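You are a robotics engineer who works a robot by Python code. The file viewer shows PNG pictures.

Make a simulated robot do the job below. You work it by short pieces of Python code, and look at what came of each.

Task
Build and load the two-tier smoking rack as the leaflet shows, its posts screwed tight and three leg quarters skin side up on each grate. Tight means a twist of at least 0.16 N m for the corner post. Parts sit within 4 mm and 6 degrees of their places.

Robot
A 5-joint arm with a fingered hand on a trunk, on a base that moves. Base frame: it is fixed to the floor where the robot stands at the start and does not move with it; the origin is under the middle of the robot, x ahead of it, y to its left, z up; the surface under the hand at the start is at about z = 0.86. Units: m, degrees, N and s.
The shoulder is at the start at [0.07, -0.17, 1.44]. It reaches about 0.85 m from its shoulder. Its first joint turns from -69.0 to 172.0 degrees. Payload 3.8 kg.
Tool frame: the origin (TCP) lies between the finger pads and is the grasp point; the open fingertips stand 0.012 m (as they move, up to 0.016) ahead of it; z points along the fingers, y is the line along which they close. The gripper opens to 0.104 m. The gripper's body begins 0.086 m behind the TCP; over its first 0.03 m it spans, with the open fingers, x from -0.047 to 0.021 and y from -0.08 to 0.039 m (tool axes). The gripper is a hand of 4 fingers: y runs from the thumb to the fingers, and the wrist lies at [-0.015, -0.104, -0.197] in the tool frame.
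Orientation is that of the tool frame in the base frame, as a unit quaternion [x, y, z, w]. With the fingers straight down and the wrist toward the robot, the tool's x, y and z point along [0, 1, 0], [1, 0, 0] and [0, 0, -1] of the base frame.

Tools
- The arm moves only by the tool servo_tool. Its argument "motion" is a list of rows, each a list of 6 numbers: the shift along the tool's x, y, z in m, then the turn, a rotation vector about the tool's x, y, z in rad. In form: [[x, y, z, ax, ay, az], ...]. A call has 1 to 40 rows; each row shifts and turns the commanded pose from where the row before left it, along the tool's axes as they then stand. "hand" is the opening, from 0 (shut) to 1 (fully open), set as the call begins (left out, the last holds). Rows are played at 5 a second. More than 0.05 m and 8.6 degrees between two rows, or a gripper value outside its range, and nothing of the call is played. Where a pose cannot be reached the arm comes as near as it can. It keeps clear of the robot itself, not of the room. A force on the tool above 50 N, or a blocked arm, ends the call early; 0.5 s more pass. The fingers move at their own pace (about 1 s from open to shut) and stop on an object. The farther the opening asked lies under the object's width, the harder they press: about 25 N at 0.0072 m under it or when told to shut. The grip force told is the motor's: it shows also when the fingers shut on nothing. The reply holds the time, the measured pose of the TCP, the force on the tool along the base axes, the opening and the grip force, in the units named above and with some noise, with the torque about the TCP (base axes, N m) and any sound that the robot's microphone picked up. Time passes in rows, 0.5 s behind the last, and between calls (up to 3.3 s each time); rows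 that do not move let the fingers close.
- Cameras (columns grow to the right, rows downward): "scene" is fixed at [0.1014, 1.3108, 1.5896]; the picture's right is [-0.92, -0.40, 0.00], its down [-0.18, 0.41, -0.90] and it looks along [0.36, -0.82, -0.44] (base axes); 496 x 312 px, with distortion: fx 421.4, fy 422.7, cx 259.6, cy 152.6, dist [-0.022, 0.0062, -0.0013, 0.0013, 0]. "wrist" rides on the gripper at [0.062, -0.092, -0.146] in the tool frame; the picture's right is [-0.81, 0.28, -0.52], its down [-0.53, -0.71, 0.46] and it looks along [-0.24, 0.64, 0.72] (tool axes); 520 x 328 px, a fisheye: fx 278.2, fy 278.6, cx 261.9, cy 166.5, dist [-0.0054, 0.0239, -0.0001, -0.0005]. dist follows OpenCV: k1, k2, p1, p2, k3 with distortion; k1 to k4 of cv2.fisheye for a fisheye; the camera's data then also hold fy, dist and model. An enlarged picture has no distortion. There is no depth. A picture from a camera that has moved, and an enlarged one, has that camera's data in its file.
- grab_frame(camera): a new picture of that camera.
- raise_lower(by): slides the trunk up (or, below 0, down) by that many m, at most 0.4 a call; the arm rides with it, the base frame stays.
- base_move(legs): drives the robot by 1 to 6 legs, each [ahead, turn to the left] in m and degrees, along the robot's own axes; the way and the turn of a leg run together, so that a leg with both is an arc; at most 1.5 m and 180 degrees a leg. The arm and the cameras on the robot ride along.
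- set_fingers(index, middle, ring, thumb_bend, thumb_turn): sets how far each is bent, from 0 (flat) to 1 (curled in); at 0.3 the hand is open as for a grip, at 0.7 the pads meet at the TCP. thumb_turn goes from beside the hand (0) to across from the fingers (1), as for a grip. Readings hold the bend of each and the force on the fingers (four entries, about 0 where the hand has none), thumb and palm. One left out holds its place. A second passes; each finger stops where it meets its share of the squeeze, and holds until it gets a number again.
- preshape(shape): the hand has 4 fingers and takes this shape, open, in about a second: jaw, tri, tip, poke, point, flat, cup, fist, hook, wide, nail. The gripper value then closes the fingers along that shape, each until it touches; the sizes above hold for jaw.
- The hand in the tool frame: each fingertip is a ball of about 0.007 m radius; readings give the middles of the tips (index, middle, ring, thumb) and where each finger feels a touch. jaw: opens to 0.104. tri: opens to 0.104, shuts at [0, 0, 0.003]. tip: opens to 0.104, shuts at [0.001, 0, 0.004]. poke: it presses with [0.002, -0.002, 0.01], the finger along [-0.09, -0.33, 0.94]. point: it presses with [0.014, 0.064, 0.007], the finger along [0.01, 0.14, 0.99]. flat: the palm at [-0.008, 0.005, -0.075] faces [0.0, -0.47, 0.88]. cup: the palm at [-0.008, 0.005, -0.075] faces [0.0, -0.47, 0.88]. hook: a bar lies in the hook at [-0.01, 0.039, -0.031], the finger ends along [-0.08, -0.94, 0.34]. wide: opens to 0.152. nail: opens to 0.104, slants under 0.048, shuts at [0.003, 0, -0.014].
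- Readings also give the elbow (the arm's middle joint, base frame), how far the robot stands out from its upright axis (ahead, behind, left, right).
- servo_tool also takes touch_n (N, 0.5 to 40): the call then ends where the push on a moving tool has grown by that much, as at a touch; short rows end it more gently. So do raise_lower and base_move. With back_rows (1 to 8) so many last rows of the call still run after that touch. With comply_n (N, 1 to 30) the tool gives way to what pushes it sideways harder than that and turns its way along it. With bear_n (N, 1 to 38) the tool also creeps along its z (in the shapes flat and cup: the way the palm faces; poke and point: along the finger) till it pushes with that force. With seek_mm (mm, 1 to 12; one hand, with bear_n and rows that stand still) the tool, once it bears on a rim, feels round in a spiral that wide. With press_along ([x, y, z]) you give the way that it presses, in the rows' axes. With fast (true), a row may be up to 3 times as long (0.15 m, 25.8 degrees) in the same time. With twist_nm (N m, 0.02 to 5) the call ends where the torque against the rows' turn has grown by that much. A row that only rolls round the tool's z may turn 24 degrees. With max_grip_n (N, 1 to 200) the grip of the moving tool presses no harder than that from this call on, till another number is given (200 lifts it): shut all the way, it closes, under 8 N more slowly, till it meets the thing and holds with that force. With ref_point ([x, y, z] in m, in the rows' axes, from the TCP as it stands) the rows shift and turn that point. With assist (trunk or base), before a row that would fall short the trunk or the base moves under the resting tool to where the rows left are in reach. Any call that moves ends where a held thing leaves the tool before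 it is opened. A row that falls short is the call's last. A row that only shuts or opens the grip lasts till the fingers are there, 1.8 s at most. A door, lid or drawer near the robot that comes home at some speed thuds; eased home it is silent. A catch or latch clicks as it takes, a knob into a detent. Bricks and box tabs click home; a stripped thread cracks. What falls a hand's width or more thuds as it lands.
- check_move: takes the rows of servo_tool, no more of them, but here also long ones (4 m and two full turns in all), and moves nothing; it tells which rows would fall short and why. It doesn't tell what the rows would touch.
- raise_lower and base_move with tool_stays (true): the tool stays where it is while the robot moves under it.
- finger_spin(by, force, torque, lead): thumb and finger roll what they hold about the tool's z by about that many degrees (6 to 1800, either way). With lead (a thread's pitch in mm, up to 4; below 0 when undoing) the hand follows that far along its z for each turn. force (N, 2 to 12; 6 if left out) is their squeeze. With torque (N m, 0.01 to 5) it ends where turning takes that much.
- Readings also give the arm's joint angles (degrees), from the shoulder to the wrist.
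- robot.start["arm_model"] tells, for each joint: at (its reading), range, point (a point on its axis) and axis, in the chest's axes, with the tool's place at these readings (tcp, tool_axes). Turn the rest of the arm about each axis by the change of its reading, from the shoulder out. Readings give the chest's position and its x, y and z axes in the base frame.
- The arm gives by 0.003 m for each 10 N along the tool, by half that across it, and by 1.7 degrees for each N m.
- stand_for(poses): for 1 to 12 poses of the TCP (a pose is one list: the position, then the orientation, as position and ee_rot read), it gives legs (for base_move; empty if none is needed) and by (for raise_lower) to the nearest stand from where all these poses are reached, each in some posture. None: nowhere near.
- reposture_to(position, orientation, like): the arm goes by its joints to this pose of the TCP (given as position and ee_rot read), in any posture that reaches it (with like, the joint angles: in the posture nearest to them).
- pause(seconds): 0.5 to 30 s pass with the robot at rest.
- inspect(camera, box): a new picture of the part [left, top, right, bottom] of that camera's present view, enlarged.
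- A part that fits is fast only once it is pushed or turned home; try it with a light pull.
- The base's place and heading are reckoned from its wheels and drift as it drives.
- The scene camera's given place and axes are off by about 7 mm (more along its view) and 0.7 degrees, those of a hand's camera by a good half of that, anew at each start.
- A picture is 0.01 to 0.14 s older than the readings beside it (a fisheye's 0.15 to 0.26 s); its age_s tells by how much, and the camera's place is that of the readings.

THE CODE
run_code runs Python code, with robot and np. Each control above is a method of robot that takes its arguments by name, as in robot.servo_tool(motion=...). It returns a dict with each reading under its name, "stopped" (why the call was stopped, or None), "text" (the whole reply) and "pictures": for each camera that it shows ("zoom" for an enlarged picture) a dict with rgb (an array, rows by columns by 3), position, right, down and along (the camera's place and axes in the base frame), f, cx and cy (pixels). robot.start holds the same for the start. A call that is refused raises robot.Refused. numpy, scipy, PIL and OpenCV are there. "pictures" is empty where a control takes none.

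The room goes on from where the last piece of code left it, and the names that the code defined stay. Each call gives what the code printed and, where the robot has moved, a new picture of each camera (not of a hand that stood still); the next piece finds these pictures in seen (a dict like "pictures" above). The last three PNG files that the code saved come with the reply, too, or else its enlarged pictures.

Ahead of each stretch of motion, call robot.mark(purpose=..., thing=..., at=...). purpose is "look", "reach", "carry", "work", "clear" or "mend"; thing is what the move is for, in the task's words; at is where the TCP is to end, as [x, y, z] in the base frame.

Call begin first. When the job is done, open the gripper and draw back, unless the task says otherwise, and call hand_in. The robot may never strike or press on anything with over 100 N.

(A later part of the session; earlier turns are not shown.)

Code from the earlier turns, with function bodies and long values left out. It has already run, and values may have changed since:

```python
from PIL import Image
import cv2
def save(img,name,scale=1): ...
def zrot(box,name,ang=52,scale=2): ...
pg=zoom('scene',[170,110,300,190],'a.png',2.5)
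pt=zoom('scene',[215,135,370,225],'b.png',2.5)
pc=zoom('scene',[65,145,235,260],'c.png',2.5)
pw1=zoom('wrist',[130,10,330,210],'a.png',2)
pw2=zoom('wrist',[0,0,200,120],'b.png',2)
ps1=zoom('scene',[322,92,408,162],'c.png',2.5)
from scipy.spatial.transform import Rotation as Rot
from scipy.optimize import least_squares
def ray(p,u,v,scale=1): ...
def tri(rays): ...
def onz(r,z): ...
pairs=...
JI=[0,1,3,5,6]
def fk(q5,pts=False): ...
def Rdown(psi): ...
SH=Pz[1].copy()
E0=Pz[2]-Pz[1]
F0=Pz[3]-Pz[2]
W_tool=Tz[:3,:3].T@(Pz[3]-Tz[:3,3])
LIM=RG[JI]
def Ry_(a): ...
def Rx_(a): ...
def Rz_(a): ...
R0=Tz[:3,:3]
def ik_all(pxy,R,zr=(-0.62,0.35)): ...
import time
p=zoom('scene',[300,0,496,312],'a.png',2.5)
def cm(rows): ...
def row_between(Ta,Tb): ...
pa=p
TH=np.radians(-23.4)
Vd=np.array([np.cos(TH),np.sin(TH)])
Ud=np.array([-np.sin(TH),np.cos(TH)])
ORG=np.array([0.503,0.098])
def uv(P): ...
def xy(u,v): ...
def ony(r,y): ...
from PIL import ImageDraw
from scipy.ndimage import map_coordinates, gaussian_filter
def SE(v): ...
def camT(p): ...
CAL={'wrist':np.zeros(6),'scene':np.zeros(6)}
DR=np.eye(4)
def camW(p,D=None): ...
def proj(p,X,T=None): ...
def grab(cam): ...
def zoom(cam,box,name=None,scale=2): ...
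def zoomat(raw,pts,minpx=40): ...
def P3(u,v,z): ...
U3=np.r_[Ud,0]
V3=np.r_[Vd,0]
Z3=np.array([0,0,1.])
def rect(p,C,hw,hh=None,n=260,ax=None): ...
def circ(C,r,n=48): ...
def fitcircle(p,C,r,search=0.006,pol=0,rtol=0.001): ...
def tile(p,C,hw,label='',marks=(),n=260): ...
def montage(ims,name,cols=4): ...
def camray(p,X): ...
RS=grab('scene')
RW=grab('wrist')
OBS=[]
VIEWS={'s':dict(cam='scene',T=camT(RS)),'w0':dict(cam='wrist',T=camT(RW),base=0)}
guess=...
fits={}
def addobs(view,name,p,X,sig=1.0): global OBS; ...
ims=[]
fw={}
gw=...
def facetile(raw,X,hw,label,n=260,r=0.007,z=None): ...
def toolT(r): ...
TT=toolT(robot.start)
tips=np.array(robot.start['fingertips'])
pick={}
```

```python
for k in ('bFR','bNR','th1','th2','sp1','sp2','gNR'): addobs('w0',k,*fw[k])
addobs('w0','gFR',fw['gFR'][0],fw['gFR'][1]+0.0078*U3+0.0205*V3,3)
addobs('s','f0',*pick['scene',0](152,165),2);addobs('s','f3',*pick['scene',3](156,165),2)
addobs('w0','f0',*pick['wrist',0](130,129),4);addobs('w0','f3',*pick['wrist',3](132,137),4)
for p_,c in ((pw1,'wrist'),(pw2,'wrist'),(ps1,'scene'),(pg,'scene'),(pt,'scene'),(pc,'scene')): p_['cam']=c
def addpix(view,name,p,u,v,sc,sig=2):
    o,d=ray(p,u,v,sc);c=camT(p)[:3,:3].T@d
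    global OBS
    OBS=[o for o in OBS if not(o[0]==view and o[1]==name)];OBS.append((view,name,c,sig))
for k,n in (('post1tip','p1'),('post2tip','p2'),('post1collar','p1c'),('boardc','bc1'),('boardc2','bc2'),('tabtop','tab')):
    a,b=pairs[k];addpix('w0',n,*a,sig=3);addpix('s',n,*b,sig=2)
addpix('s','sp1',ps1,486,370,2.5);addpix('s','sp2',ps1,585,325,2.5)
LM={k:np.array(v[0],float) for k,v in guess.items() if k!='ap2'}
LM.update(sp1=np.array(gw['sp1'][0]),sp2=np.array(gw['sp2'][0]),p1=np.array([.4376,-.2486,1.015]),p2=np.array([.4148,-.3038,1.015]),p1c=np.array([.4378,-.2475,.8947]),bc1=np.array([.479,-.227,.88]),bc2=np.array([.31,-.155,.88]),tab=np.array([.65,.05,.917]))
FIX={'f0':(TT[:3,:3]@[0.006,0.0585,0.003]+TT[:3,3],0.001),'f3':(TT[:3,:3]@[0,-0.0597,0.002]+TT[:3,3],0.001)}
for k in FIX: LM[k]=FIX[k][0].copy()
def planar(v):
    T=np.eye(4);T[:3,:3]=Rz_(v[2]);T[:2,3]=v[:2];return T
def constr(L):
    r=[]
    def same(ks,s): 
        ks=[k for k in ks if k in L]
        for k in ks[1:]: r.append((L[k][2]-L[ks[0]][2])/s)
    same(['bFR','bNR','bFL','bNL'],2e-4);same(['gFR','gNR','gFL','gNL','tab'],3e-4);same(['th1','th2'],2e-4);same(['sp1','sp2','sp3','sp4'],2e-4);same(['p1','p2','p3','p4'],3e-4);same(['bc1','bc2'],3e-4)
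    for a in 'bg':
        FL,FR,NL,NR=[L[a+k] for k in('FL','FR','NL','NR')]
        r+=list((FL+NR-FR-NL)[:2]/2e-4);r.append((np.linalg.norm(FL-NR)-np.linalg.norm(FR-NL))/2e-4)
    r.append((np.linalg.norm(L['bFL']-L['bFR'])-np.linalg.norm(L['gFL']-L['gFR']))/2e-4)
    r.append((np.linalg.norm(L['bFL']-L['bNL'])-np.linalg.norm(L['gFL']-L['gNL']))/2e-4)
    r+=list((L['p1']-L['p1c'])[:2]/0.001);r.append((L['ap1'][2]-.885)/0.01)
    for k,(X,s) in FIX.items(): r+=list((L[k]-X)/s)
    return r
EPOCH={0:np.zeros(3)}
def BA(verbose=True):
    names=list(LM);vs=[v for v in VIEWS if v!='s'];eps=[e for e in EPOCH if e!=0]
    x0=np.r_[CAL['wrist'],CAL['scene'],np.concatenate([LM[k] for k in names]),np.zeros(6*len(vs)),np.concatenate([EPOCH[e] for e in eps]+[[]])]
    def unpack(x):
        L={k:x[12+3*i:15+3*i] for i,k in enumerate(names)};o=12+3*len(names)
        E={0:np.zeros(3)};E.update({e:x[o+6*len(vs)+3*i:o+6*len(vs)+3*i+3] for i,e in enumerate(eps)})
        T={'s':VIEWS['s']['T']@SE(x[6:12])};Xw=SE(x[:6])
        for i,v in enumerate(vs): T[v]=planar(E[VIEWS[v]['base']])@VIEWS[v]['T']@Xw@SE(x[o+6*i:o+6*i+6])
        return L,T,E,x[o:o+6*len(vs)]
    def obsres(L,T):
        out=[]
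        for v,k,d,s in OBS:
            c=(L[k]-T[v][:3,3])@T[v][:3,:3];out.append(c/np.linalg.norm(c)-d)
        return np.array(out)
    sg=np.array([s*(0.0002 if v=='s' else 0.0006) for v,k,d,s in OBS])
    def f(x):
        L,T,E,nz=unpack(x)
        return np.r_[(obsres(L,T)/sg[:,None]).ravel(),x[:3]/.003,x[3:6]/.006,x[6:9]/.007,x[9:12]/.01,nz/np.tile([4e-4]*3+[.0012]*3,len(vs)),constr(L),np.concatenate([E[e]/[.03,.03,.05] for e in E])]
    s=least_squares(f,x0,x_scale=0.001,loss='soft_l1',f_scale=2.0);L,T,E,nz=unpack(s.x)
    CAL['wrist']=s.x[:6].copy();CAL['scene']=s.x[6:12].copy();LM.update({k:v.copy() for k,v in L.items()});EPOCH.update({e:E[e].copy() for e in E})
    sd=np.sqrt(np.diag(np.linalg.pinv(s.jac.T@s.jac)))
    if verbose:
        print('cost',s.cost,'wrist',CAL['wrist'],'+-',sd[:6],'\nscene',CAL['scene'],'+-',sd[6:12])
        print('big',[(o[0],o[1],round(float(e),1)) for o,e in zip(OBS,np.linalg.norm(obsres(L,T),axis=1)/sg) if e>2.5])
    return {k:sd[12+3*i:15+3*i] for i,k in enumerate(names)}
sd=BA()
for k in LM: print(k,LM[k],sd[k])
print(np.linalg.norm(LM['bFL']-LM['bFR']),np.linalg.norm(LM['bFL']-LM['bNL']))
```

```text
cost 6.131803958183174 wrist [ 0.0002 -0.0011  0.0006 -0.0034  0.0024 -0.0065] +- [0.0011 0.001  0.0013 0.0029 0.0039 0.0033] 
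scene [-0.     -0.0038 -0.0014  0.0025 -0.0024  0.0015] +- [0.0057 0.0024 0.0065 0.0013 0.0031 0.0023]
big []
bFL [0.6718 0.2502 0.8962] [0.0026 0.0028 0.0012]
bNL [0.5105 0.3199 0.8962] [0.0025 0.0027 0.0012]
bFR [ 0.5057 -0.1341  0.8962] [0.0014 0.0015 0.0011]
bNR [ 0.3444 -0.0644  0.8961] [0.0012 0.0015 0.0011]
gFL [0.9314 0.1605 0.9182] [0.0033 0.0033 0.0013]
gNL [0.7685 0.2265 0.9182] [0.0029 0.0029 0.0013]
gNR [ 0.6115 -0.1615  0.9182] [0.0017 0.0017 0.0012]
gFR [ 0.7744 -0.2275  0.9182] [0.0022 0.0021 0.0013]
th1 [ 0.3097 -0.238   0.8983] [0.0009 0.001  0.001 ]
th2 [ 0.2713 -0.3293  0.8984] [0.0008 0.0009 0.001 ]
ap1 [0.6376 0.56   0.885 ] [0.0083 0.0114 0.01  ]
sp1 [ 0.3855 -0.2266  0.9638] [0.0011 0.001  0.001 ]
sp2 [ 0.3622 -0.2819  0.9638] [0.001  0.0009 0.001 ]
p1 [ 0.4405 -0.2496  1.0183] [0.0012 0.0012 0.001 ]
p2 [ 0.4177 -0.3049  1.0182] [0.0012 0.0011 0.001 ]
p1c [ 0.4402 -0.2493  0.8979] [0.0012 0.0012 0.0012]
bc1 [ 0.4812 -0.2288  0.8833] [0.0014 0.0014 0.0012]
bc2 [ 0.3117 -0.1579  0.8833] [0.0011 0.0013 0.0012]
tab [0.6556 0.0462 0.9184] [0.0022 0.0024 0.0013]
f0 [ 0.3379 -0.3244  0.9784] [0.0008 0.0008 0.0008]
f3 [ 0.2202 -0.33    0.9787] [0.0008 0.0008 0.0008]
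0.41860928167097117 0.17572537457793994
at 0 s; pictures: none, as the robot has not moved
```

```python
TH=np.arctan2(*( -(LM['bFL']+LM['bNL']-LM['bFR']-LM['bNR'])[:2]*[1,-1]));print(np.degrees(TH))
Vd=np.array([np.cos(TH),np.sin(TH)]); Ud=np.array([-np.sin(TH),np.cos(TH)]);U3=np.r_[Ud,0];V3=np.r_[Vd,0]
ORG=np.mean([LM['b'+k][:2] for k in('FL','FR','NL','NR')],0)
ST=robot.start;LOG=[]
def upd(r,show=True,extra=()):
    global ST
    ST=r;LOG.append({k:v for k,v in r.items() if k!='pictures'})
    if show:
        T=DR@toolT(r);psi=np.degrees(np.arctan2(T[1,1],T[0,1])-TH);tilt=np.degrees(np.arccos(np.clip(-T[2,2],-1,1)))
        print('t%.1f uvz'%r['clock'],np.r_[uv(T[:2,3]),T[2,3]],'psi_t %.1f tilt %.1f'%(psi,tilt),'F',r['force'],'Tq',r['wrist_torque'],'w',r['width'],'gf',r['grasp_force'],'chz',r['chest position'][2],'q',[r['joint angles'][j] for j in JI],'base',r['robot x, y, heading'],'STOP:' if r['stopped'] else '',r['stopped'] or '')
        known={'stopped','clock','position','ee_rot','force','wrist_torque','width','grasp_force','shape','bend','finger forces','fingertips','joint angles','elbow','trunk travel left (down, up)','robot x, y, heading','stands out','chest position','chest axes','text','pictures','arm_model'}
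        o={k:v for k,v in r.items() if k not in known or k in extra}
        if o: print('   ',o)
    return r
def sv(rows,**kw): return upd(robot.servo_tool(motion=[[float(a) for a in x] for x in rows],**kw))
def mark(purpose,thing,at): robot.mark(purpose=purpose,thing=thing,at=[float(a) for a in (np.linalg.inv(DR)@np.r_[at,1])[:3]])
mark('reach','corner post',[0.4405,-0.2496,1.0])
r=sv([[0,0,-0.01,0,0,0]]*4)
print(r['text'])
```

```text
-23.37717634133091
t0.5 uvz [-0.4787 -0.0411  0.9818] psi_t 23.5 tilt 0.1 F [0.4, -0.6, -0.5] Tq [0.02, 0.02, 0.0] w 0.1036 gf 0.0 chz 1.4396 q [-53.1, 67.9, 127.9, -37.9, 67.8] base [-0.0012, -0.0009, 0.0]  
    {'out of reach, approached as far as the arm can': "row 1 (row 1: the arm can't take that pose from this posture; short by 0.009 m and 0.0 degrees)", "joints allow a turn about the tool's z of": [20.0, 0.0]}
clock: 0.5
position: [0.2804, -0.3302, 0.9818]
ee_rot: [0.706, 0.708, 0.0, -0.001]
force: [0.4, -0.6, -0.5]
wrist_torque: [0.02, 0.02, 0.0]
width: 0.1036
grasp_force: 0.0
shape: jaw
bend: [0.3, 0.3, 0.3, 0.3, 0.97]
finger forces: [0.0, 0.1, 0.0, 0.0, 0.1, 0.1]
fingertips: [[0.0061, 0.0576, 0.0029], [-0.011, 0.0591, 0.0039], [-0.0278, 0.059, -0.0002], [0.0001, -0.0592, 0.0025]]
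joint angles: [-53.1, 67.9, 0.0, 127.9, 0.0, -37.9, 67.8]
elbow: [-0.013, -0.4828, 1.3392]
out of reach, approached as far as the arm can: row 1 (row 1: the arm can't take that pose from this posture; short by 0.009 m and 0.0 degrees)
joints allow a turn about the tool's z of: [20.0, 0.0]
trunk travel left (down, up): [-0.892, 0.048]
robot x, y, heading: [-0.0012, -0.0009, 0.0]
stands out: [0.356, 0.272, 0.309, 0.563]
chest position: [-0.0004, 0.0002, 1.4396]
chest axes: [[1.0, 0.0, 0.0], [0.0, 1.0, 0.0003], [0.0, -0.0003, 1.0]]
at 0 s; pictures: scene, wrist
```

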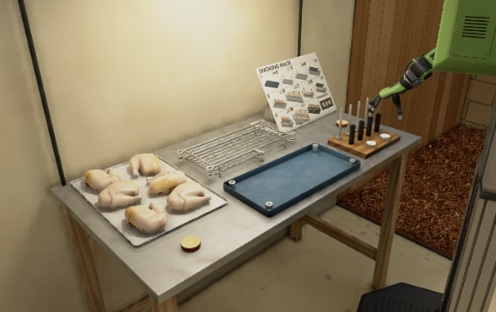

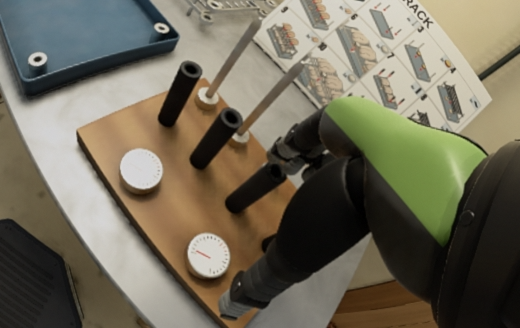

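```python
def fkq(q):
    a=np.radians(q);Ra=Ry_(-a[0])@Rx_(-a[1]);Rb=Ra@Ry_(-a[2]);Rc=Rb@Ry_(-a[3])@Rz_(-a[4])
    T=np.eye(4);T[:3,:3]=Rc@R0;W=SH+Ra@E0+Rb@F0;T[:3,3]=W-T[:3,:3]@W_tool;return T
def elbow(q):
    a=np.radians(q);return SH+Ry_(-a[0])@Rx_(-a[1])@E0
def qnow(r=None): r=r or ST;return np.array([r['joint angles'][j] for j in JI])
def chestT(r=None):
    r=r or ST;T=np.eye(4);A=np.array(r['chest axes']).T;U,_,Vt=np.linalg.svd(A);T[:3,:3]=U@Vt;T[:3,3]=r['chest position'];return T
def chestW(r=None): return DR@chestT(r)
def mkT(p,R): T=np.eye(4);T[:3,:3]=R;T[:3,3]=p;return T
def Tdown(u,v,z,psit): return mkT(P3(u,v,z),Rdown(psit+np.degrees(TH)))
def perr(Ta,Tb): return np.r_[Tb[:3,3]-Ta[:3,3],cv2.Rodrigues(Tb[:3,:3]@Ta[:3,:3].T)[0].ravel()]
WZ=[1,1,0,.3,.3,.3];WY=[1,1,1,.3,.3,0]
def ikw(Tc,q0,w,it=60):
    """weighted IK in the chest frame; w: weights of xyz and rotation about xyz"""
    q=np.array(q0,float);w=np.array(w,float)
    for i in range(it):
        T=fkq(q);e=perr(T,Tc)*w
        J=np.array([(perr(fkq(q+1e-3*np.eye(5)[j]),Tc)*w-e)/np.radians(1e-3) for j in range(5)]).T
        dq=-np.linalg.solve(J.T@J+1e-7*np.eye(5),J.T@e);n=abs(dq).max()
        q+=np.degrees(dq)*min(1,0.15/(n+1e-12))
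        if n<1e-6: break
    return q,perr(fkq(q),Tc)
def margin(q): return float(min((q-LIM[:,0]).min(),(LIM[:,1]-q).min()))
def interpT(Ta,Tb,t):
    e=perr(Ta,Tb);return mkT(Ta[:3,3]+t*e[:3],Rot.from_rotvec(t*e[3:]).as_matrix()@Ta[:3,:3])
def smooth(Ts,n=120,blend=0.25):
    """dense pose list through waypoints with rounded corners"""
    d=[max(np.linalg.norm(perr(a,b)[:3]),0.25*np.linalg.norm(perr(a,b)[3:]),1e-5) for a,b in zip(Ts,Ts[1:])];s=np.r_[0,np.cumsum(d)]
    def at(x):
        i=min(np.searchsorted(s,x,side='right')-1,len(d)-1);return interpT(Ts[i],Ts[i+1],(x-s[i])/d[i])
    out=[]
    for x in np.linspace(0,s[-1],n):
        T=at(x)
        for i in range(1,len(Ts)-1):
            b=min(0.45*d[i-1],0.45*d[i],blend)
            if abs(x-s[i])<b:
                t=(x-s[i]+b)/(2*b);T=interpT(interpT(at(s[i]-b),Ts[i],t),interpT(Ts[i],at(s[i]+b),t),t)
        out.append(T)
    return out
def qpath(TsW,w,q0=None,C=None,n=60,blend=0.25):
    C=chestW() if C is None else C;q=qnow() if q0 is None else q0;Ci=np.linalg.inv(C)
    qs=[q];bad=0
    for T in smooth([C@fkq(q)]+list(TsW),n,blend)[1:]:
        q,e=ikw(Ci@T,q,w);qs.append(q);bad=max(bad,np.linalg.norm(e*w))
    qs=np.array(qs)
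    if bad>0.001 or min(map(margin,qs))<1 or abs(np.diff(qs,axis=0)).max()>15: print('PATH WARNING res %.4f margin %.1f jump %.1f'%(bad,min(map(margin,qs)),abs(np.diff(qs,axis=0)).max()))
    return qs
def resample(qs,step=0.03,ang=6.5,dq=9.):
    qs=np.array(qs);Ts=[fkq(q) for q in qs]
    d=[max(np.linalg.norm(perr(a,b)[:3])/step,np.degrees(np.linalg.norm(perr(a,b)[3:]))/ang,abs(qa-qb).max()/dq,1e-6) for a,b,qa,qb in zip(Ts,Ts[1:],qs,qs[1:])]
    s=np.r_[0,np.cumsum(d)];L=s[-1]
    n=max(1,int(np.ceil(L+ (1.5 if L>1.5 else 0))))
    v=np.minimum(1,np.minimum((np.arange(n)+1)*0.42,(n-np.arange(n))*0.42));x=np.cumsum(v)/v.sum()*L
    return np.array([[np.interp(a,s,qs[:,j]) for j in range(5)] for a in x])
def rows_for(qs,**k):
    Ts=[fkq(qs[0])]+[fkq(q) for q in resample(qs,**k)]
    return [row_between(a,b) for a,b in zip(Ts,Ts[1:])]
def show(qs,C=None,k=6):
    C=chestW() if C is None else C
    for i in np.linspace(0,len(qs)-1,k).astype(int):
        T=C@fkq(qs[i]);print('  uvz',np.r_[uv(T[:2,3]),T[2,3]],'psi_t %.0f tilt %.0f'%(np.degrees(np.arctan2(T[1,1],T[0,1])-TH),np.degrees(np.arccos(np.clip(-T[2,2],-1,1)))),np.round(qs[i]))
print(perr(fk(qnow()),fkq(qnow())),perr(chestT()@fkq(qnow()),toolT(ST)))
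print(uv(LM['p1']))
qs=qpath([mkT([0.32,-0.275,1],Rdown(15)),mkT([0.4405,-0.2496,1],Rdown(30))],WZ);show(qs,k=10)
rows=rows_for(qs);print(len(rows),cm(rows))
```

```text
[ 0.0002 -0.      0.0001  0.     -0.     -0.0002] [ 0.0003 -0.0012 -0.0007  0.0024 -0.0003  0.0016]
[-0.3412  0.0738]
  uvz [-0.4777 -0.0419  0.9825] psi_t 23 tilt 0 [-53.  68. 128. -38.  68.]
  uvz [-0.4593 -0.0376  1.0059] psi_t 28 tilt 0 [-54.  75. 132. -39.  72.]
  uvz [-0.4378 -0.0325  1.0302] psi_t 33 tilt 0 [-54.  84. 135. -40.  77.]
  uvz [-0.421  -0.0256  1.0485] psi_t 36 tilt 0 [-53.  92. 137. -39.  81.]
  uvz [-0.4042 -0.0129  1.0666] psi_t 40 tilt 0 [-52. 100. 137. -37.  87.]
  uvz [-0.3921  0.0019  1.0799] psi_t 43 tilt 0 [-51. 107. 136. -34.  92.]
  uvz [-0.3789  0.0206  1.0955] psi_t 45 tilt 0 [-49. 114. 135. -30.  97.]
  uvz [-0.3676  0.0366  1.1103] psi_t 48 tilt 0 [-47. 120. 133. -26. 101.]
  uvz [-0.3544  0.0552  1.1305] psi_t 51 tilt 0 [-44. 125. 130. -20. 105.]
  uvz [-0.3413  0.0739  1.1558] psi_t 53 tilt 0 [-41. 130. 127. -14. 108.]
11 every row is in reach
fingertips at the last pose, as now bent (base frame): [[0.488, -0.216, 1.153], [0.498, -0.23, 1.152], [0.506, -0.245, 1.156], [0.39, -0.279, 1.154]]
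at 0 s; pictures: scene, wrist
```

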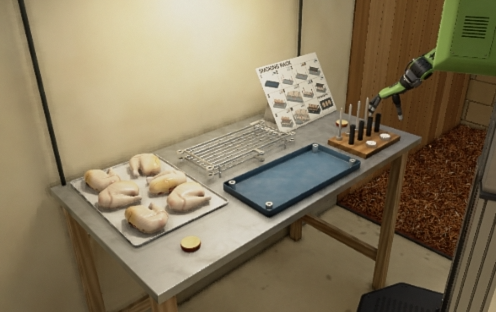

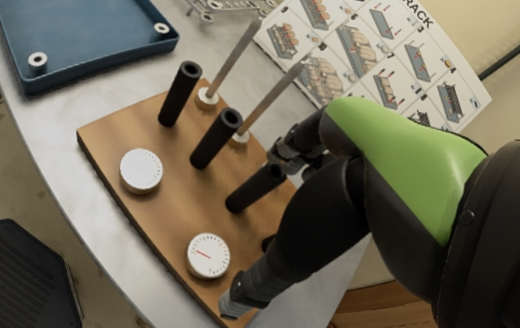

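```python
r=sv(rows)
r=upd(robot.preshape(shape='tip'),extra=('fingertips','bend'))
print(perr(chestT()@fkq(qs[-1]),toolT(ST)),qs[-1])
```

```text
t3.2 uvz [-0.3427  0.075   1.1557] psi_t 53.4 tilt 0.3 F [0.4, -0.2, -0.1] Tq [0.0, 0.0, 0.0] w 0.1036 gf 0.1 chz 1.4398 q [-41.4, 130.6, 127.0, -13.7, 108.3] base [-0.0012, -0.0009, 0.0]  
    {"joints allow a turn about the tool's z of": [0.0, 0.0]}
t4.1 uvz [-0.3427  0.075   1.1556] psi_t 53.4 tilt 0.2 F [-0.7, 0.6, -0.1] Tq [-0.02, -0.02, 0.02] w 0.0978 gf 0.1 chz 1.4398 q [-41.5, 130.6, 127.0, -13.8, 108.4] base [-0.0012, -0.0009, 0.0]  
    {'bend': [0.31, 0.9, 0.93, 0.3, 0.97], 'fingertips': [[0.0002, 0.0585, 0.0025], [-0.0093, -0.0026, -0.0436], [-0.0248, -0.0072, -0.0518], [0.0001, -0.0592, 0.0025]]}
[ 0.0006 -0.0018 -0.0005 -0.0006  0.0027 -0.    ] [-41.2557 130.4838 127.141  -13.8328 108.1411]
at 4 s; pictures: scene, wrist
```

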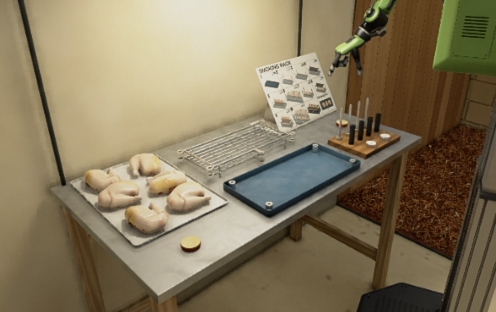

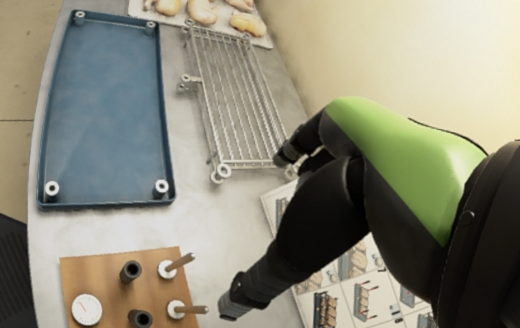

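```python
RAD={'b':(.011,1),'g':(.013,0),'t':(.02,0),'s':(.011,0),'a':(.025,1)}
BASE=0
def newview(name):
    global RW
    RW=grab('wrist');VIEWS[name]=dict(cam='wrist',T=camT(RW),base=BASE);return RW
def vis(raw,X,m=6):
    px=proj(raw,X)[0];H,W=raw['rgb'].shape[:2];T=camW(raw)
    return m<px[0]<W-m and m<px[1]<H-m and (X-T[:3,3])@T[:3,2]>0
def look(names,raw=None,search=0.004,fn='a.png',extra=(),n=208,cols=5):
    raw=raw or RW;ims=[];out={}
    for k in names:
        C=LM[k]
        if not vis(raw,C): print(k,'out of view');continue
        if k[0]=='p' and k[-1]!='c':
            im,f=facetile(raw,C,0.0125,k,n=n,r=0.002);ims.append(im);out[k]=f;continue
        r,pol=RAD[k[0]] if k!='tab' and k[0]!='p' else ((.011,0) if k=='tab' else (.0125,0))
        z=zoomat(raw,circ(C,r+search+0.004),minpx=30)
        if z is None: continue
        Cn,rn,sc=fitcircle(z,C,r,search=search,pol=pol,rtol=0.0005);out[k]=(z,Cn)
        print(k,'d(u,v) mm',np.round(1e3*(uv(Cn)-uv(C)),1),'r %.1f sc %.2f'%(rn*1e3,sc))
        ims.append(tile(z,C,r+search+0.002,k,[(Cn,rn)],n=n))
    if fn: montage(ims+list(extra),fn,cols)
    return out
newview('w1')
o=look(['bFR','bNR','bFL','bNL','gNR','gNL','gFL','gFR','tab','th1','sp1','sp2','p1','p2','p1c'])
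```

```text
bFR d(u,v) mm [-0.8 -0.1] r 10.8 sc 1.02
bNR d(u,v) mm [-1.  -0.5] r 10.7 sc 0.97
bFL d(u,v) mm [ 1.1 -1.2] r 11.1 sc 0.89
bNL d(u,v) mm [ 1.8 -1.8] r 11.1 sc 0.97
gNR d(u,v) mm [-0.5 -0.2] r 13.1 sc 0.82
gNL d(u,v) mm [ 0.9 -1.9] r 13.6 sc 0.60
gFL d(u,v) mm [ 0.6 -2.5] r 13.8 sc 0.57
gFR d(u,v) mm [-1.9  0.4] r 13.4 sc 0.39
tab d(u,v) mm [-0.2 -0.8] r 10.7 sc 0.65
th1 d(u,v) mm [-1.4 -0.1] r 20.6 sc 1.18
sp1 d(u,v) mm [-0.6  0.1] r 10.7 sc 1.00
sp2 d(u,v) mm [-1.1  0.4] r 10.7 sc 0.87
p1c d(u,v) mm [-0.9  0.2] r 13.3 sc 0.77
at 16 s; pictures: a.png
```

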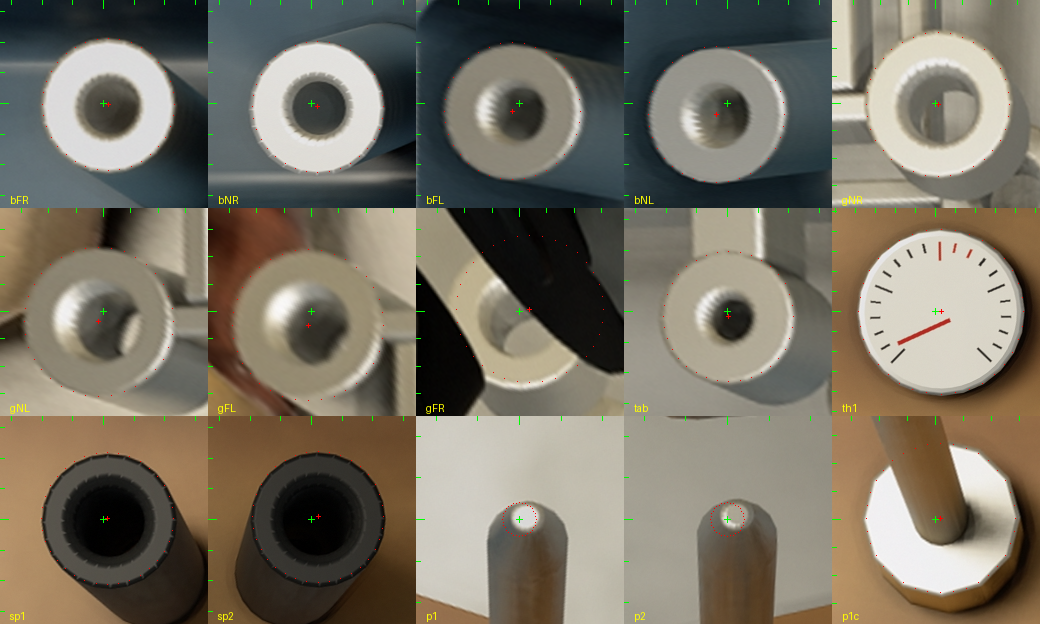

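```python
for k in ['bFR','bNR','bFL','bNL','gNR','tab','th1','sp1','sp2','p1c']: addobs('w1',k,*o[k])
addobs('w1','gNL',o['gNL'][0],o['gNL'][1]+0.0004*U3,2);addobs('w1','gFL',o['gFL'][0],o['gFL'][1]+0.0006*U3+0.0004*V3,2)
addobs('w1','p1',*o['p1'](111,99),1.5);addobs('w1','p2',*o['p2'](111,99),1.5)
t=time.time();sd=BA();print(time.time()-t)
for k in LM: print(k,np.r_[uv(LM[k]),LM[k][2]],sd[k])
print(np.linalg.norm(LM['bFL']-LM['bFR']),np.linalg.norm(LM['bFL']-LM['bNL']))
z=zoom('wrist',[165,10,320,195]);zg1=z
save(rect(z,P3(0.01,0.27,LM['gNR'][2]),0.24,0.15,n=1100),'a.png')
z=zoom('wrist',[270,170,450,328],'b.png',2)
```

```text
cost 10.728648093032216 wrist [-0.0003 -0.0015  0.0013 -0.005   0.0064 -0.0055] +- [0.0009 0.0009 0.001  0.0021 0.0024 0.0023] 
scene [-0.0047 -0.0038 -0.0031  0.0025 -0.0003  0.0015] +- [0.0047 0.0022 0.0047 0.0013 0.0027 0.0018]
big []
1.2765693664550781
bFL [0.2103 0.09   0.8955] [0.002  0.0021 0.0011]
bNL [ 0.2105 -0.086   0.8955] [0.0019 0.0019 0.001 ]
bFR [-0.2098  0.0896  0.8955] [0.0011 0.0011 0.001 ]
bNR [-0.2096 -0.0864  0.8954] [0.0009 0.0009 0.001 ]
gFL [0.2309 0.3639 0.9176] [0.0024 0.0025 0.0011]
gNL [0.2268 0.188  0.9176] [0.0021 0.0022 0.0011]
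gNR [-0.1931  0.1978  0.9175] [0.0013 0.0013 0.0011]
gFR [-0.189   0.3737  0.9176] [0.0016 0.0017 0.0011]
th1 [-0.3829 -0.0498  0.898 ] [0.0007 0.0007 0.001 ]
th2 [-0.4819 -0.049   0.898 ] [0.0008 0.0008 0.001 ]
ap1 [ 0.4824 -0.0651  0.885 ] [0.008  0.0111 0.01  ]
sp1 [-0.3421  0.0154  0.9633] [0.0008 0.0008 0.0009]
sp2 [-0.4023  0.0159  0.9633] [0.0008 0.0008 0.0009]
p1 [-0.3415  0.0754  1.018 ] [0.0009 0.0009 0.001 ]
p2 [-0.4015  0.0758  1.0179] [0.0009 0.0009 0.001 ]
p1c [-0.3417  0.0749  0.8973] [0.0009 0.0009 0.0012]
bc1 [-0.3066  0.1046  0.8827] [0.0011 0.0012 0.0011]
bc2 [-0.3085 -0.0796  0.8827] [0.0009 0.0009 0.0011]
tab [0.0156 0.1559 0.9177] [0.0016 0.0017 0.0011]
f0 [-0.4508  0.0098  0.9784] [0.0008 0.0008 0.0008]
f3 [-0.5024 -0.0961  0.9788] [0.0007 0.0008 0.0008]
0.42006767013670276 0.17599087207614741
at 19 s; pictures: a.png, b.png
```

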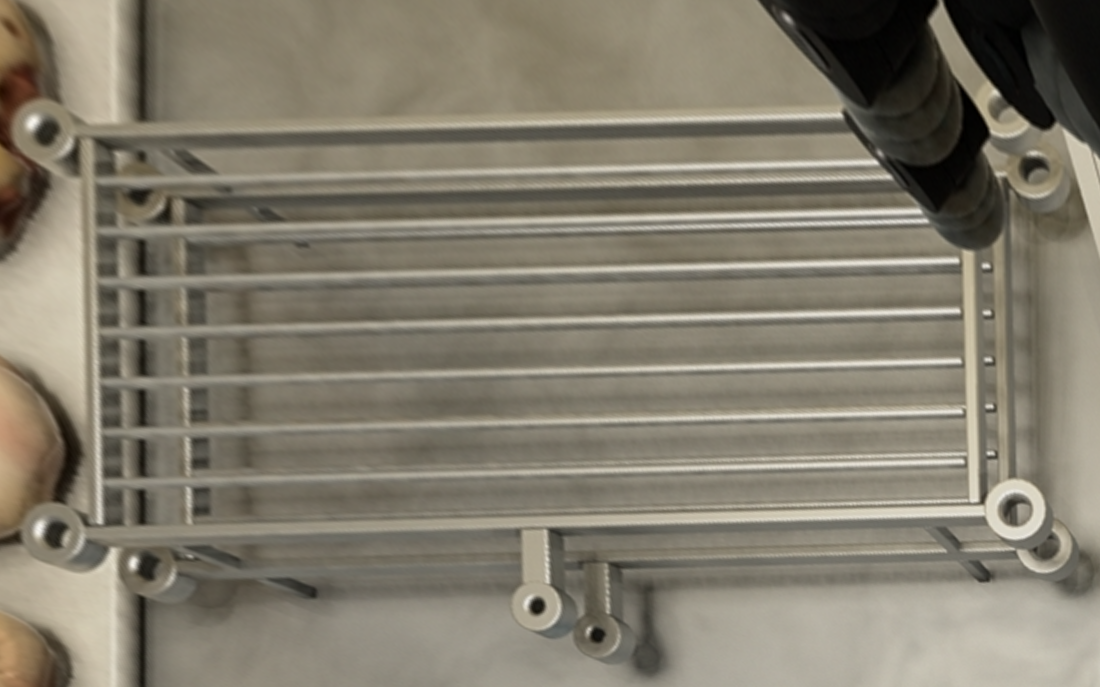

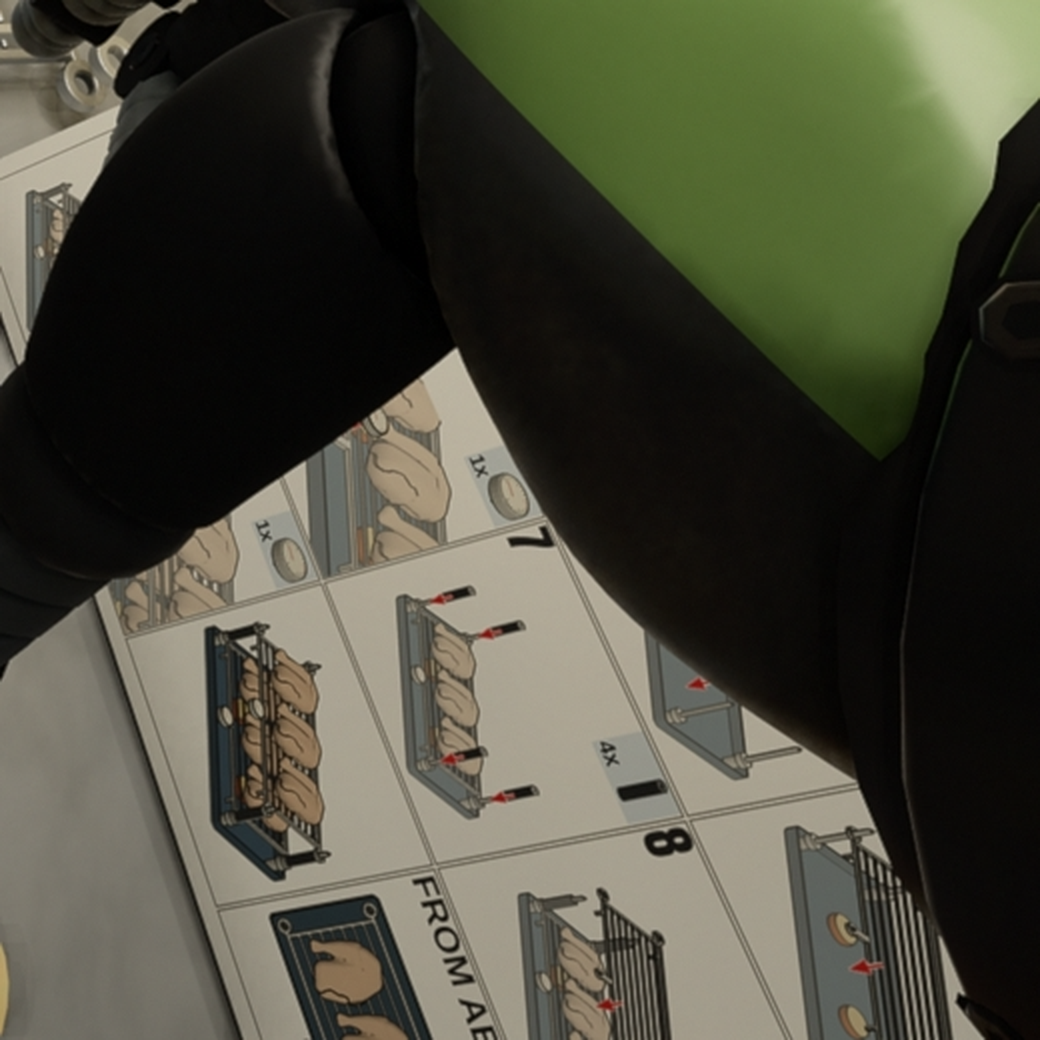

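```python
def rl(by,**kw): return upd(robot.raise_lower(by=float(by),**kw))
def tcpW(r=None): return DR@toolT(r or ST)
r=rl(0.997-tcpW()[2,3])
newview('w2')
ex=[];TT=tcpW()
for i in (0,3):
    im,f=facetile(RW,TT[:3,:3]@ST['fingertips'][i]+TT[:3,3],0.02,'tip%d'%i,n=208);ex.append(im);pick['w2',i]=f
o=look(['bFR','bNR','bFL','bNL','gNR','tab','p1','p1c'],extra=ex)
```

```text
t23.3 uvz [-0.3415  0.0741  0.9972] psi_t 53.4 tilt 0.2 F [-0.6, 0.4, -0.9] Tq [0.01, -0.01, -0.01] w 0.0978 gf 0.0 chz 1.2805 q [-41.2, 130.6, 127.2, -13.9, 108.4] base [-0.0012, -0.0009, 0.0]  
bFR d(u,v) mm [-0.1 -0.4] r 10.8 sc 1.10
bNR d(u,v) mm [0.  0.3] r 10.9 sc 0.97
bFL out of view
bNL out of view
gNR d(u,v) mm [-0.2 -1. ] r 13.4 sc 0.78
tab d(u,v) mm [-0.8 -0.6] r 10.8 sc 0.56
p1c d(u,v) mm [ 0.6 -0.6] r 13.1 sc 0.77
at 29 s; pictures: scene, wrist, a.png
```

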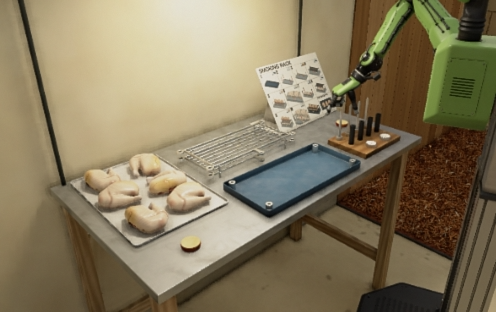

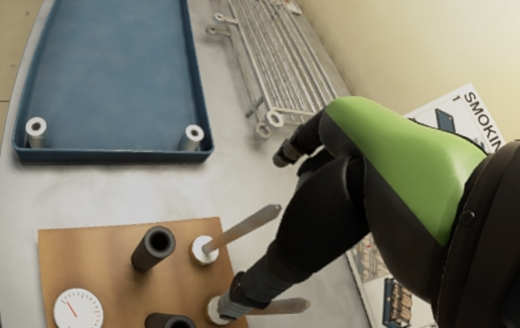

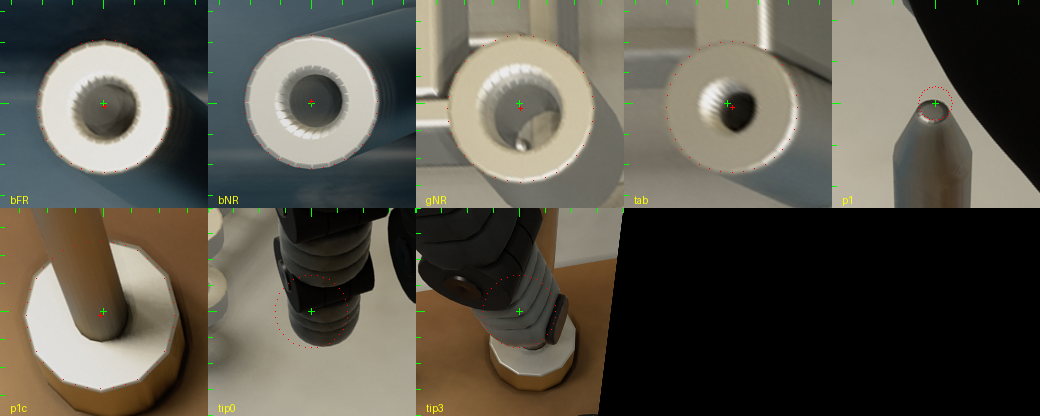

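```python
A=[];B=[];Q=[]
for i in range(12):
    r=robot.grab_frame(camera='wrist');p=r['pictures']['wrist'];A.append(np.r_[p['position'],p['along']])
    if i==0: print(list(r.keys()))
    if 'position' in r: B.append(np.r_[r['position'],r['ee_rot']])
print(np.mean(A,0),np.std(A,0));
if B: print(np.mean(B,0),np.std(B,0))
print(np.linalg.inv(toolT(ST))@camT(RW))
print(np.linalg.inv(toolT(LOG[2]))@VIEWS['w1']['T'])
for i,v in ((2,'w1'),(3,'w2')): print(np.linalg.inv(chestT(LOG[i])@fkq(qnow(LOG[i])))@VIEWS[v]['T'])
```

```text
['stopped', 'text', 'taken', 'pictures']
[ 0.3295 -0.2425  1.1425  0.6802  0.1098 -0.7248] [0. 0. 0. 0. 0. 0.]
[[-0.8109 -0.5314 -0.2451  0.0622]
 [ 0.2714 -0.7126  0.6469 -0.0932]
 [-0.5184  0.4581  0.7221 -0.1452]
 [ 0.      0.      0.      1.    ]]
[[-0.8105 -0.532  -0.2451  0.0623]
 [ 0.2751 -0.7152  0.6425 -0.0924]
 [-0.5171  0.4533  0.726  -0.1477]
 [ 0.      0.      0.      1.    ]]
[[-0.8089 -0.5349 -0.2439  0.0606]
 [ 0.2772 -0.7129  0.6441 -0.0927]
 [-0.5184  0.4535  0.725  -0.1484]
 [ 0.      0.      0.      1.    ]]
[[-0.8104 -0.5329 -0.2434  0.0615]
 [ 0.2748 -0.7126  0.6455 -0.0942]
 [-0.5174  0.4562  0.724  -0.1453]
 [ 0.      0.      0.      1.    ]]
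at 37 s; pictures: none, as the robot has not moved
```

```python
MS=[np.linalg.inv(toolT(LOG[2]))@VIEWS['w1']['T'],np.linalg.inv(toolT(LOG[1]))@VIEWS['w1']['T'],np.linalg.inv(toolT(LOG[3]))@VIEWS['w2']['T'],np.linalg.inv(toolT(robot.start))@VIEWS['w0']['T']]
def mount():
    p=np.clip(np.mean([M[:3,3] for M in MS],0),np.array([.0615,-.0925,-.1465]),np.array([.0625,-.0915,-.1455]))
    return mkT(p,Rot.from_matrix([M[:3,:3] for M in MS]).mean().as_matrix())
MOUNT=mount();print(MOUNT)
def toolV(v): return VIEWS[v]['T']@np.linalg.inv(MOUNT)
def app(T,p): return T[:3,:3]@np.array(p)+T[:3,3]
for k in ['bFR','bNR','gNR','tab','p1c']: addobs('w2',k,*o[k])
addobs('w2','p1',*o['p1'](934-832,111),2)
addobs('w2','f0b',*pick['w2',0](117,106),4);addobs('w2','f3b',*pick['w2',3](117,109),4)
FIX={'f0':(app(toolV('w0'),tips[0]),0.001),'f3':(app(toolV('w0'),tips[3]),0.001),'f0b':(app(toolV('w2'),ST['fingertips'][0]),0.001),'f3b':(app(toolV('w2'),ST['fingertips'][3]),0.001)}
for k in FIX: LM[k]=FIX[k][0].copy()
sd=BA()
for k in FIX: print(k,toolV('w0' if len(k)==2 else 'w2')[:3,:3].T@(LM[k]-FIX[k][0]))
for k in ('p1','p1c','bFL','bNR'): print(k,np.r_[uv(LM[k]),LM[k][2]],sd[k],app(np.linalg.inv(toolV('w2')),LM[k]))
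```

```text
[[-0.8108 -0.5315 -0.2453  0.0625]
 [ 0.2734 -0.7144  0.6441 -0.0925]
 [-0.5176  0.4552  0.7245 -0.1465]
 [ 0.      0.      0.      1.    ]]
cost 16.666451315187253 wrist [-0.0007 -0.0025  0.0018 -0.004   0.0043 -0.0079] +- [0.0007 0.0007 0.0009 0.0019 0.0021 0.0021] 
scene [-0.0018 -0.0023 -0.0045  0.0024 -0.0025 -0.0002] +- [0.0041 0.0021 0.0043 0.0013 0.0024 0.0016]
big []
f0 [-0.0003  0.0009 -0.0001]
f3 [0.0001 0.0004 0.0001]
f0b [-0.0007 -0.     -0.0003]
f3b [ 0.0002 -0.0013  0.0003]
p1 [-0.3399  0.0749  1.0174] [0.0008 0.0006 0.0009] [ 0.0005  0.0019 -0.0212]
p1c [-0.3398  0.0744  0.897 ] [0.0008 0.0006 0.0011] [0.0009 0.0015 0.0992]
bFL [0.212  0.0878 0.8952] [0.0016 0.0017 0.001 ] [0.3193 0.4524 0.1019]
bNR [-0.2084 -0.0872  0.8951] [0.0008 0.0007 0.0009] [0.2089 0.0106 0.1014]
at 37 s; pictures: none, as the robot has not moved
```

```python
Z6=[[0,0,0,0,0,0]]
r=sv(Z6*3,hand=0,max_grip_n=15);print(r['text'])
```

```text
t43.4 uvz [-0.3432  0.0743  0.9957] psi_t 53.4 tilt 0.2 F [-0.2, 0.4, 0.0] Tq [0.01, -0.02, 0.03] w 0.0024 gf 14.7 chz 1.2805 q [-41.4, 130.5, 127.1, -13.9, 108.2] base [-0.0012, -0.0009, 0.0]  
    {'mean force': [0.1, -0.01, 0.18], 'touch': [[0.0025, 0.0006, 0.0051], None, None, [0.002, -0.0102, 0.0032]], "joints allow a turn about the tool's z of": [0.0, 0.0]}
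clock: 43.4
position: [0.4401, -0.2516, 0.9957]
ee_rot: [0.5, 0.866, -0.001, -0.001]
force: [-0.2, 0.4, 0.0]
mean force: [0.1, -0.01, 0.18]
wrist_torque: [0.01, -0.02, 0.03]
width: 0.0024
grasp_force: 14.7
shape: tip
bend: [0.7, 0.98, 1.0, 0.65, 1.0]
finger forces: [14.1, 0.0, 0.0, 0.0, 12.8, 0.0]
fingertips: [[0.0017, 0.004, 0.004], [-0.0093, -0.0039, -0.0544], [-0.0249, -0.0056, -0.0628], [-0.0009, -0.0142, 0.0037]]
touch: [[0.0025, 0.0006, 0.0051], -, -, [0.002, -0.0102, 0.0032]]
joint angles: [-41.4, 130.5, 0.0, 127.1, 0.0, -13.9, 108.2]
elbow: [0.2399, -0.4275, 1.4268]
joints allow a turn about the tool's z of: [0.0, 0.0]
trunk travel left (down, up): [-0.734, 0.206]
robot x, y, heading: [-0.0012, -0.0009, 0.0]
stands out: [0.493, 0.272, 0.309, 0.508]
chest position: [0.0007, 0.0003, 1.2805]
chest axes: [[1.0, 0.0, -0.0002], [0.0, 1.0, 0.0003], [0.0002, -0.0003, 1.0]]
at 43 s; pictures: scene, wrist
```

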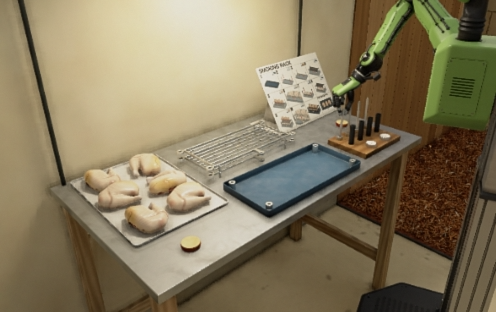

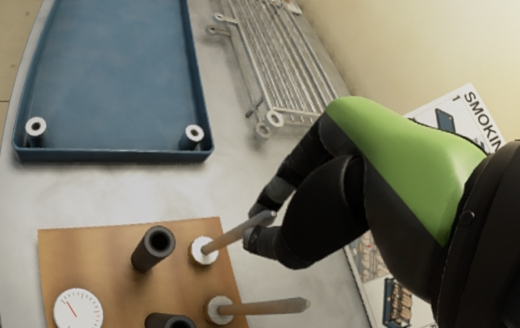

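```python
RW=grab('wrist');z=zoom('wrist',[185,170,315,280]);zs=zoom('scene',[320,78,370,145])
montage([Image.fromarray(z['rgb']),Image.fromarray(zs['rgb'])],'a.png');print(z['rgb'].shape,zs['rgb'].shape)
Image.open('a.png').resize((int(Image.open('a.png').width*1.5),int(Image.open('a.png').height*1.5)),Image.LANCZOS).save('a.png')
o=look(['p1','p1c'],fn='b.png',search=0.006)
```

```text
(520, 520, 3) (312, 496, 3)
p1c d(u,v) mm [-1.  -1.4] r 13.3 sc 0.74
at 43 s; pictures: a.png, b.png
```

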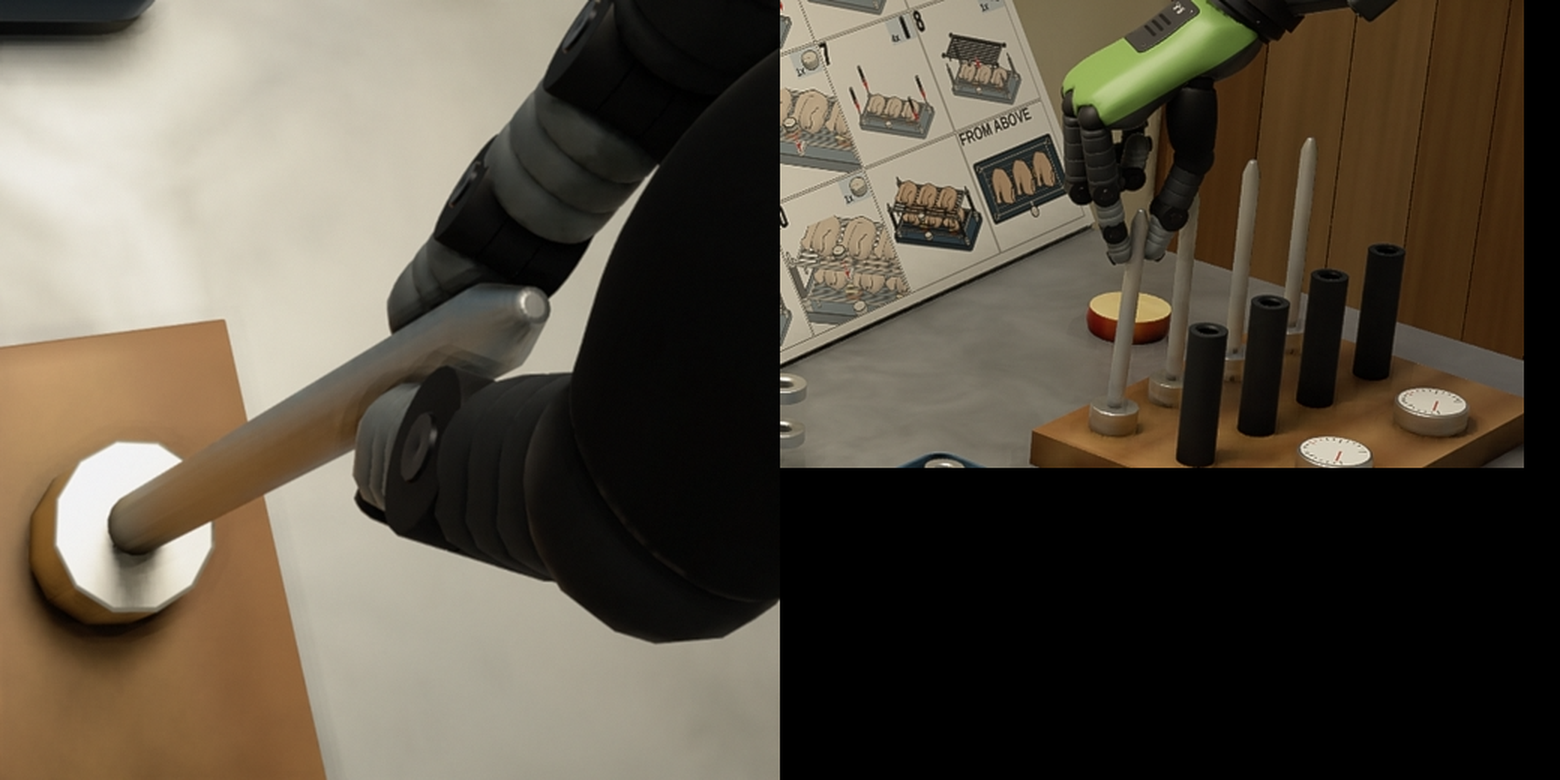

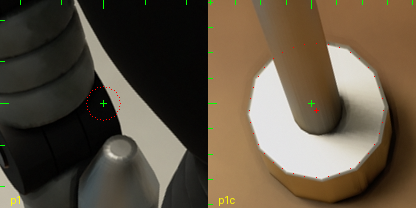

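```python
mark('carry','corner post',LM['bFL']+[0,0,0.115])
r=rl(0.17);print(r.get('touch'),r['fingertips'])
RW=grab('wrist');z=zoom('wrist',[175,170,315,290]);RS=grab('scene');zs=zoomat(RS,np.array([tcpW()[:3,3]+[0,0,0.04],tcpW()[:3,3]-[0,0,0.14]]))
montage([Image.fromarray(z['rgb']),Image.fromarray(zs['rgb']).resize((827,520),Image.LANCZOS).crop((200,0,720,520))],'a.png')
```

```text
t45.7 uvz [-0.3412  0.0743  1.1668] psi_t 53.4 tilt 0.2 F [-0.1, 0.3, -2.0] Tq [-0.01, -0.02, -0.02] w 0.0024 gf 14.9 chz 1.4511 q [-41.5, 130.3, 127.0, -13.9, 108.0] base [-0.0012, -0.0009, 0.0]  
    {'touch': [[0.0026, -0.0007, 0.0033], None, None, [0.0023, -0.0101, 0.0033]]}
[[0.0026, -0.0007, 0.0033], None, None, [0.0023, -0.0101, 0.0033]] [[0.0017, 0.004, 0.004], [-0.0092, -0.0034, -0.0593], [-0.0253, -0.0048, -0.0656], [0.0003, -0.0142, 0.0038]]
at 46 s; pictures: scene, wrist, a.png
```

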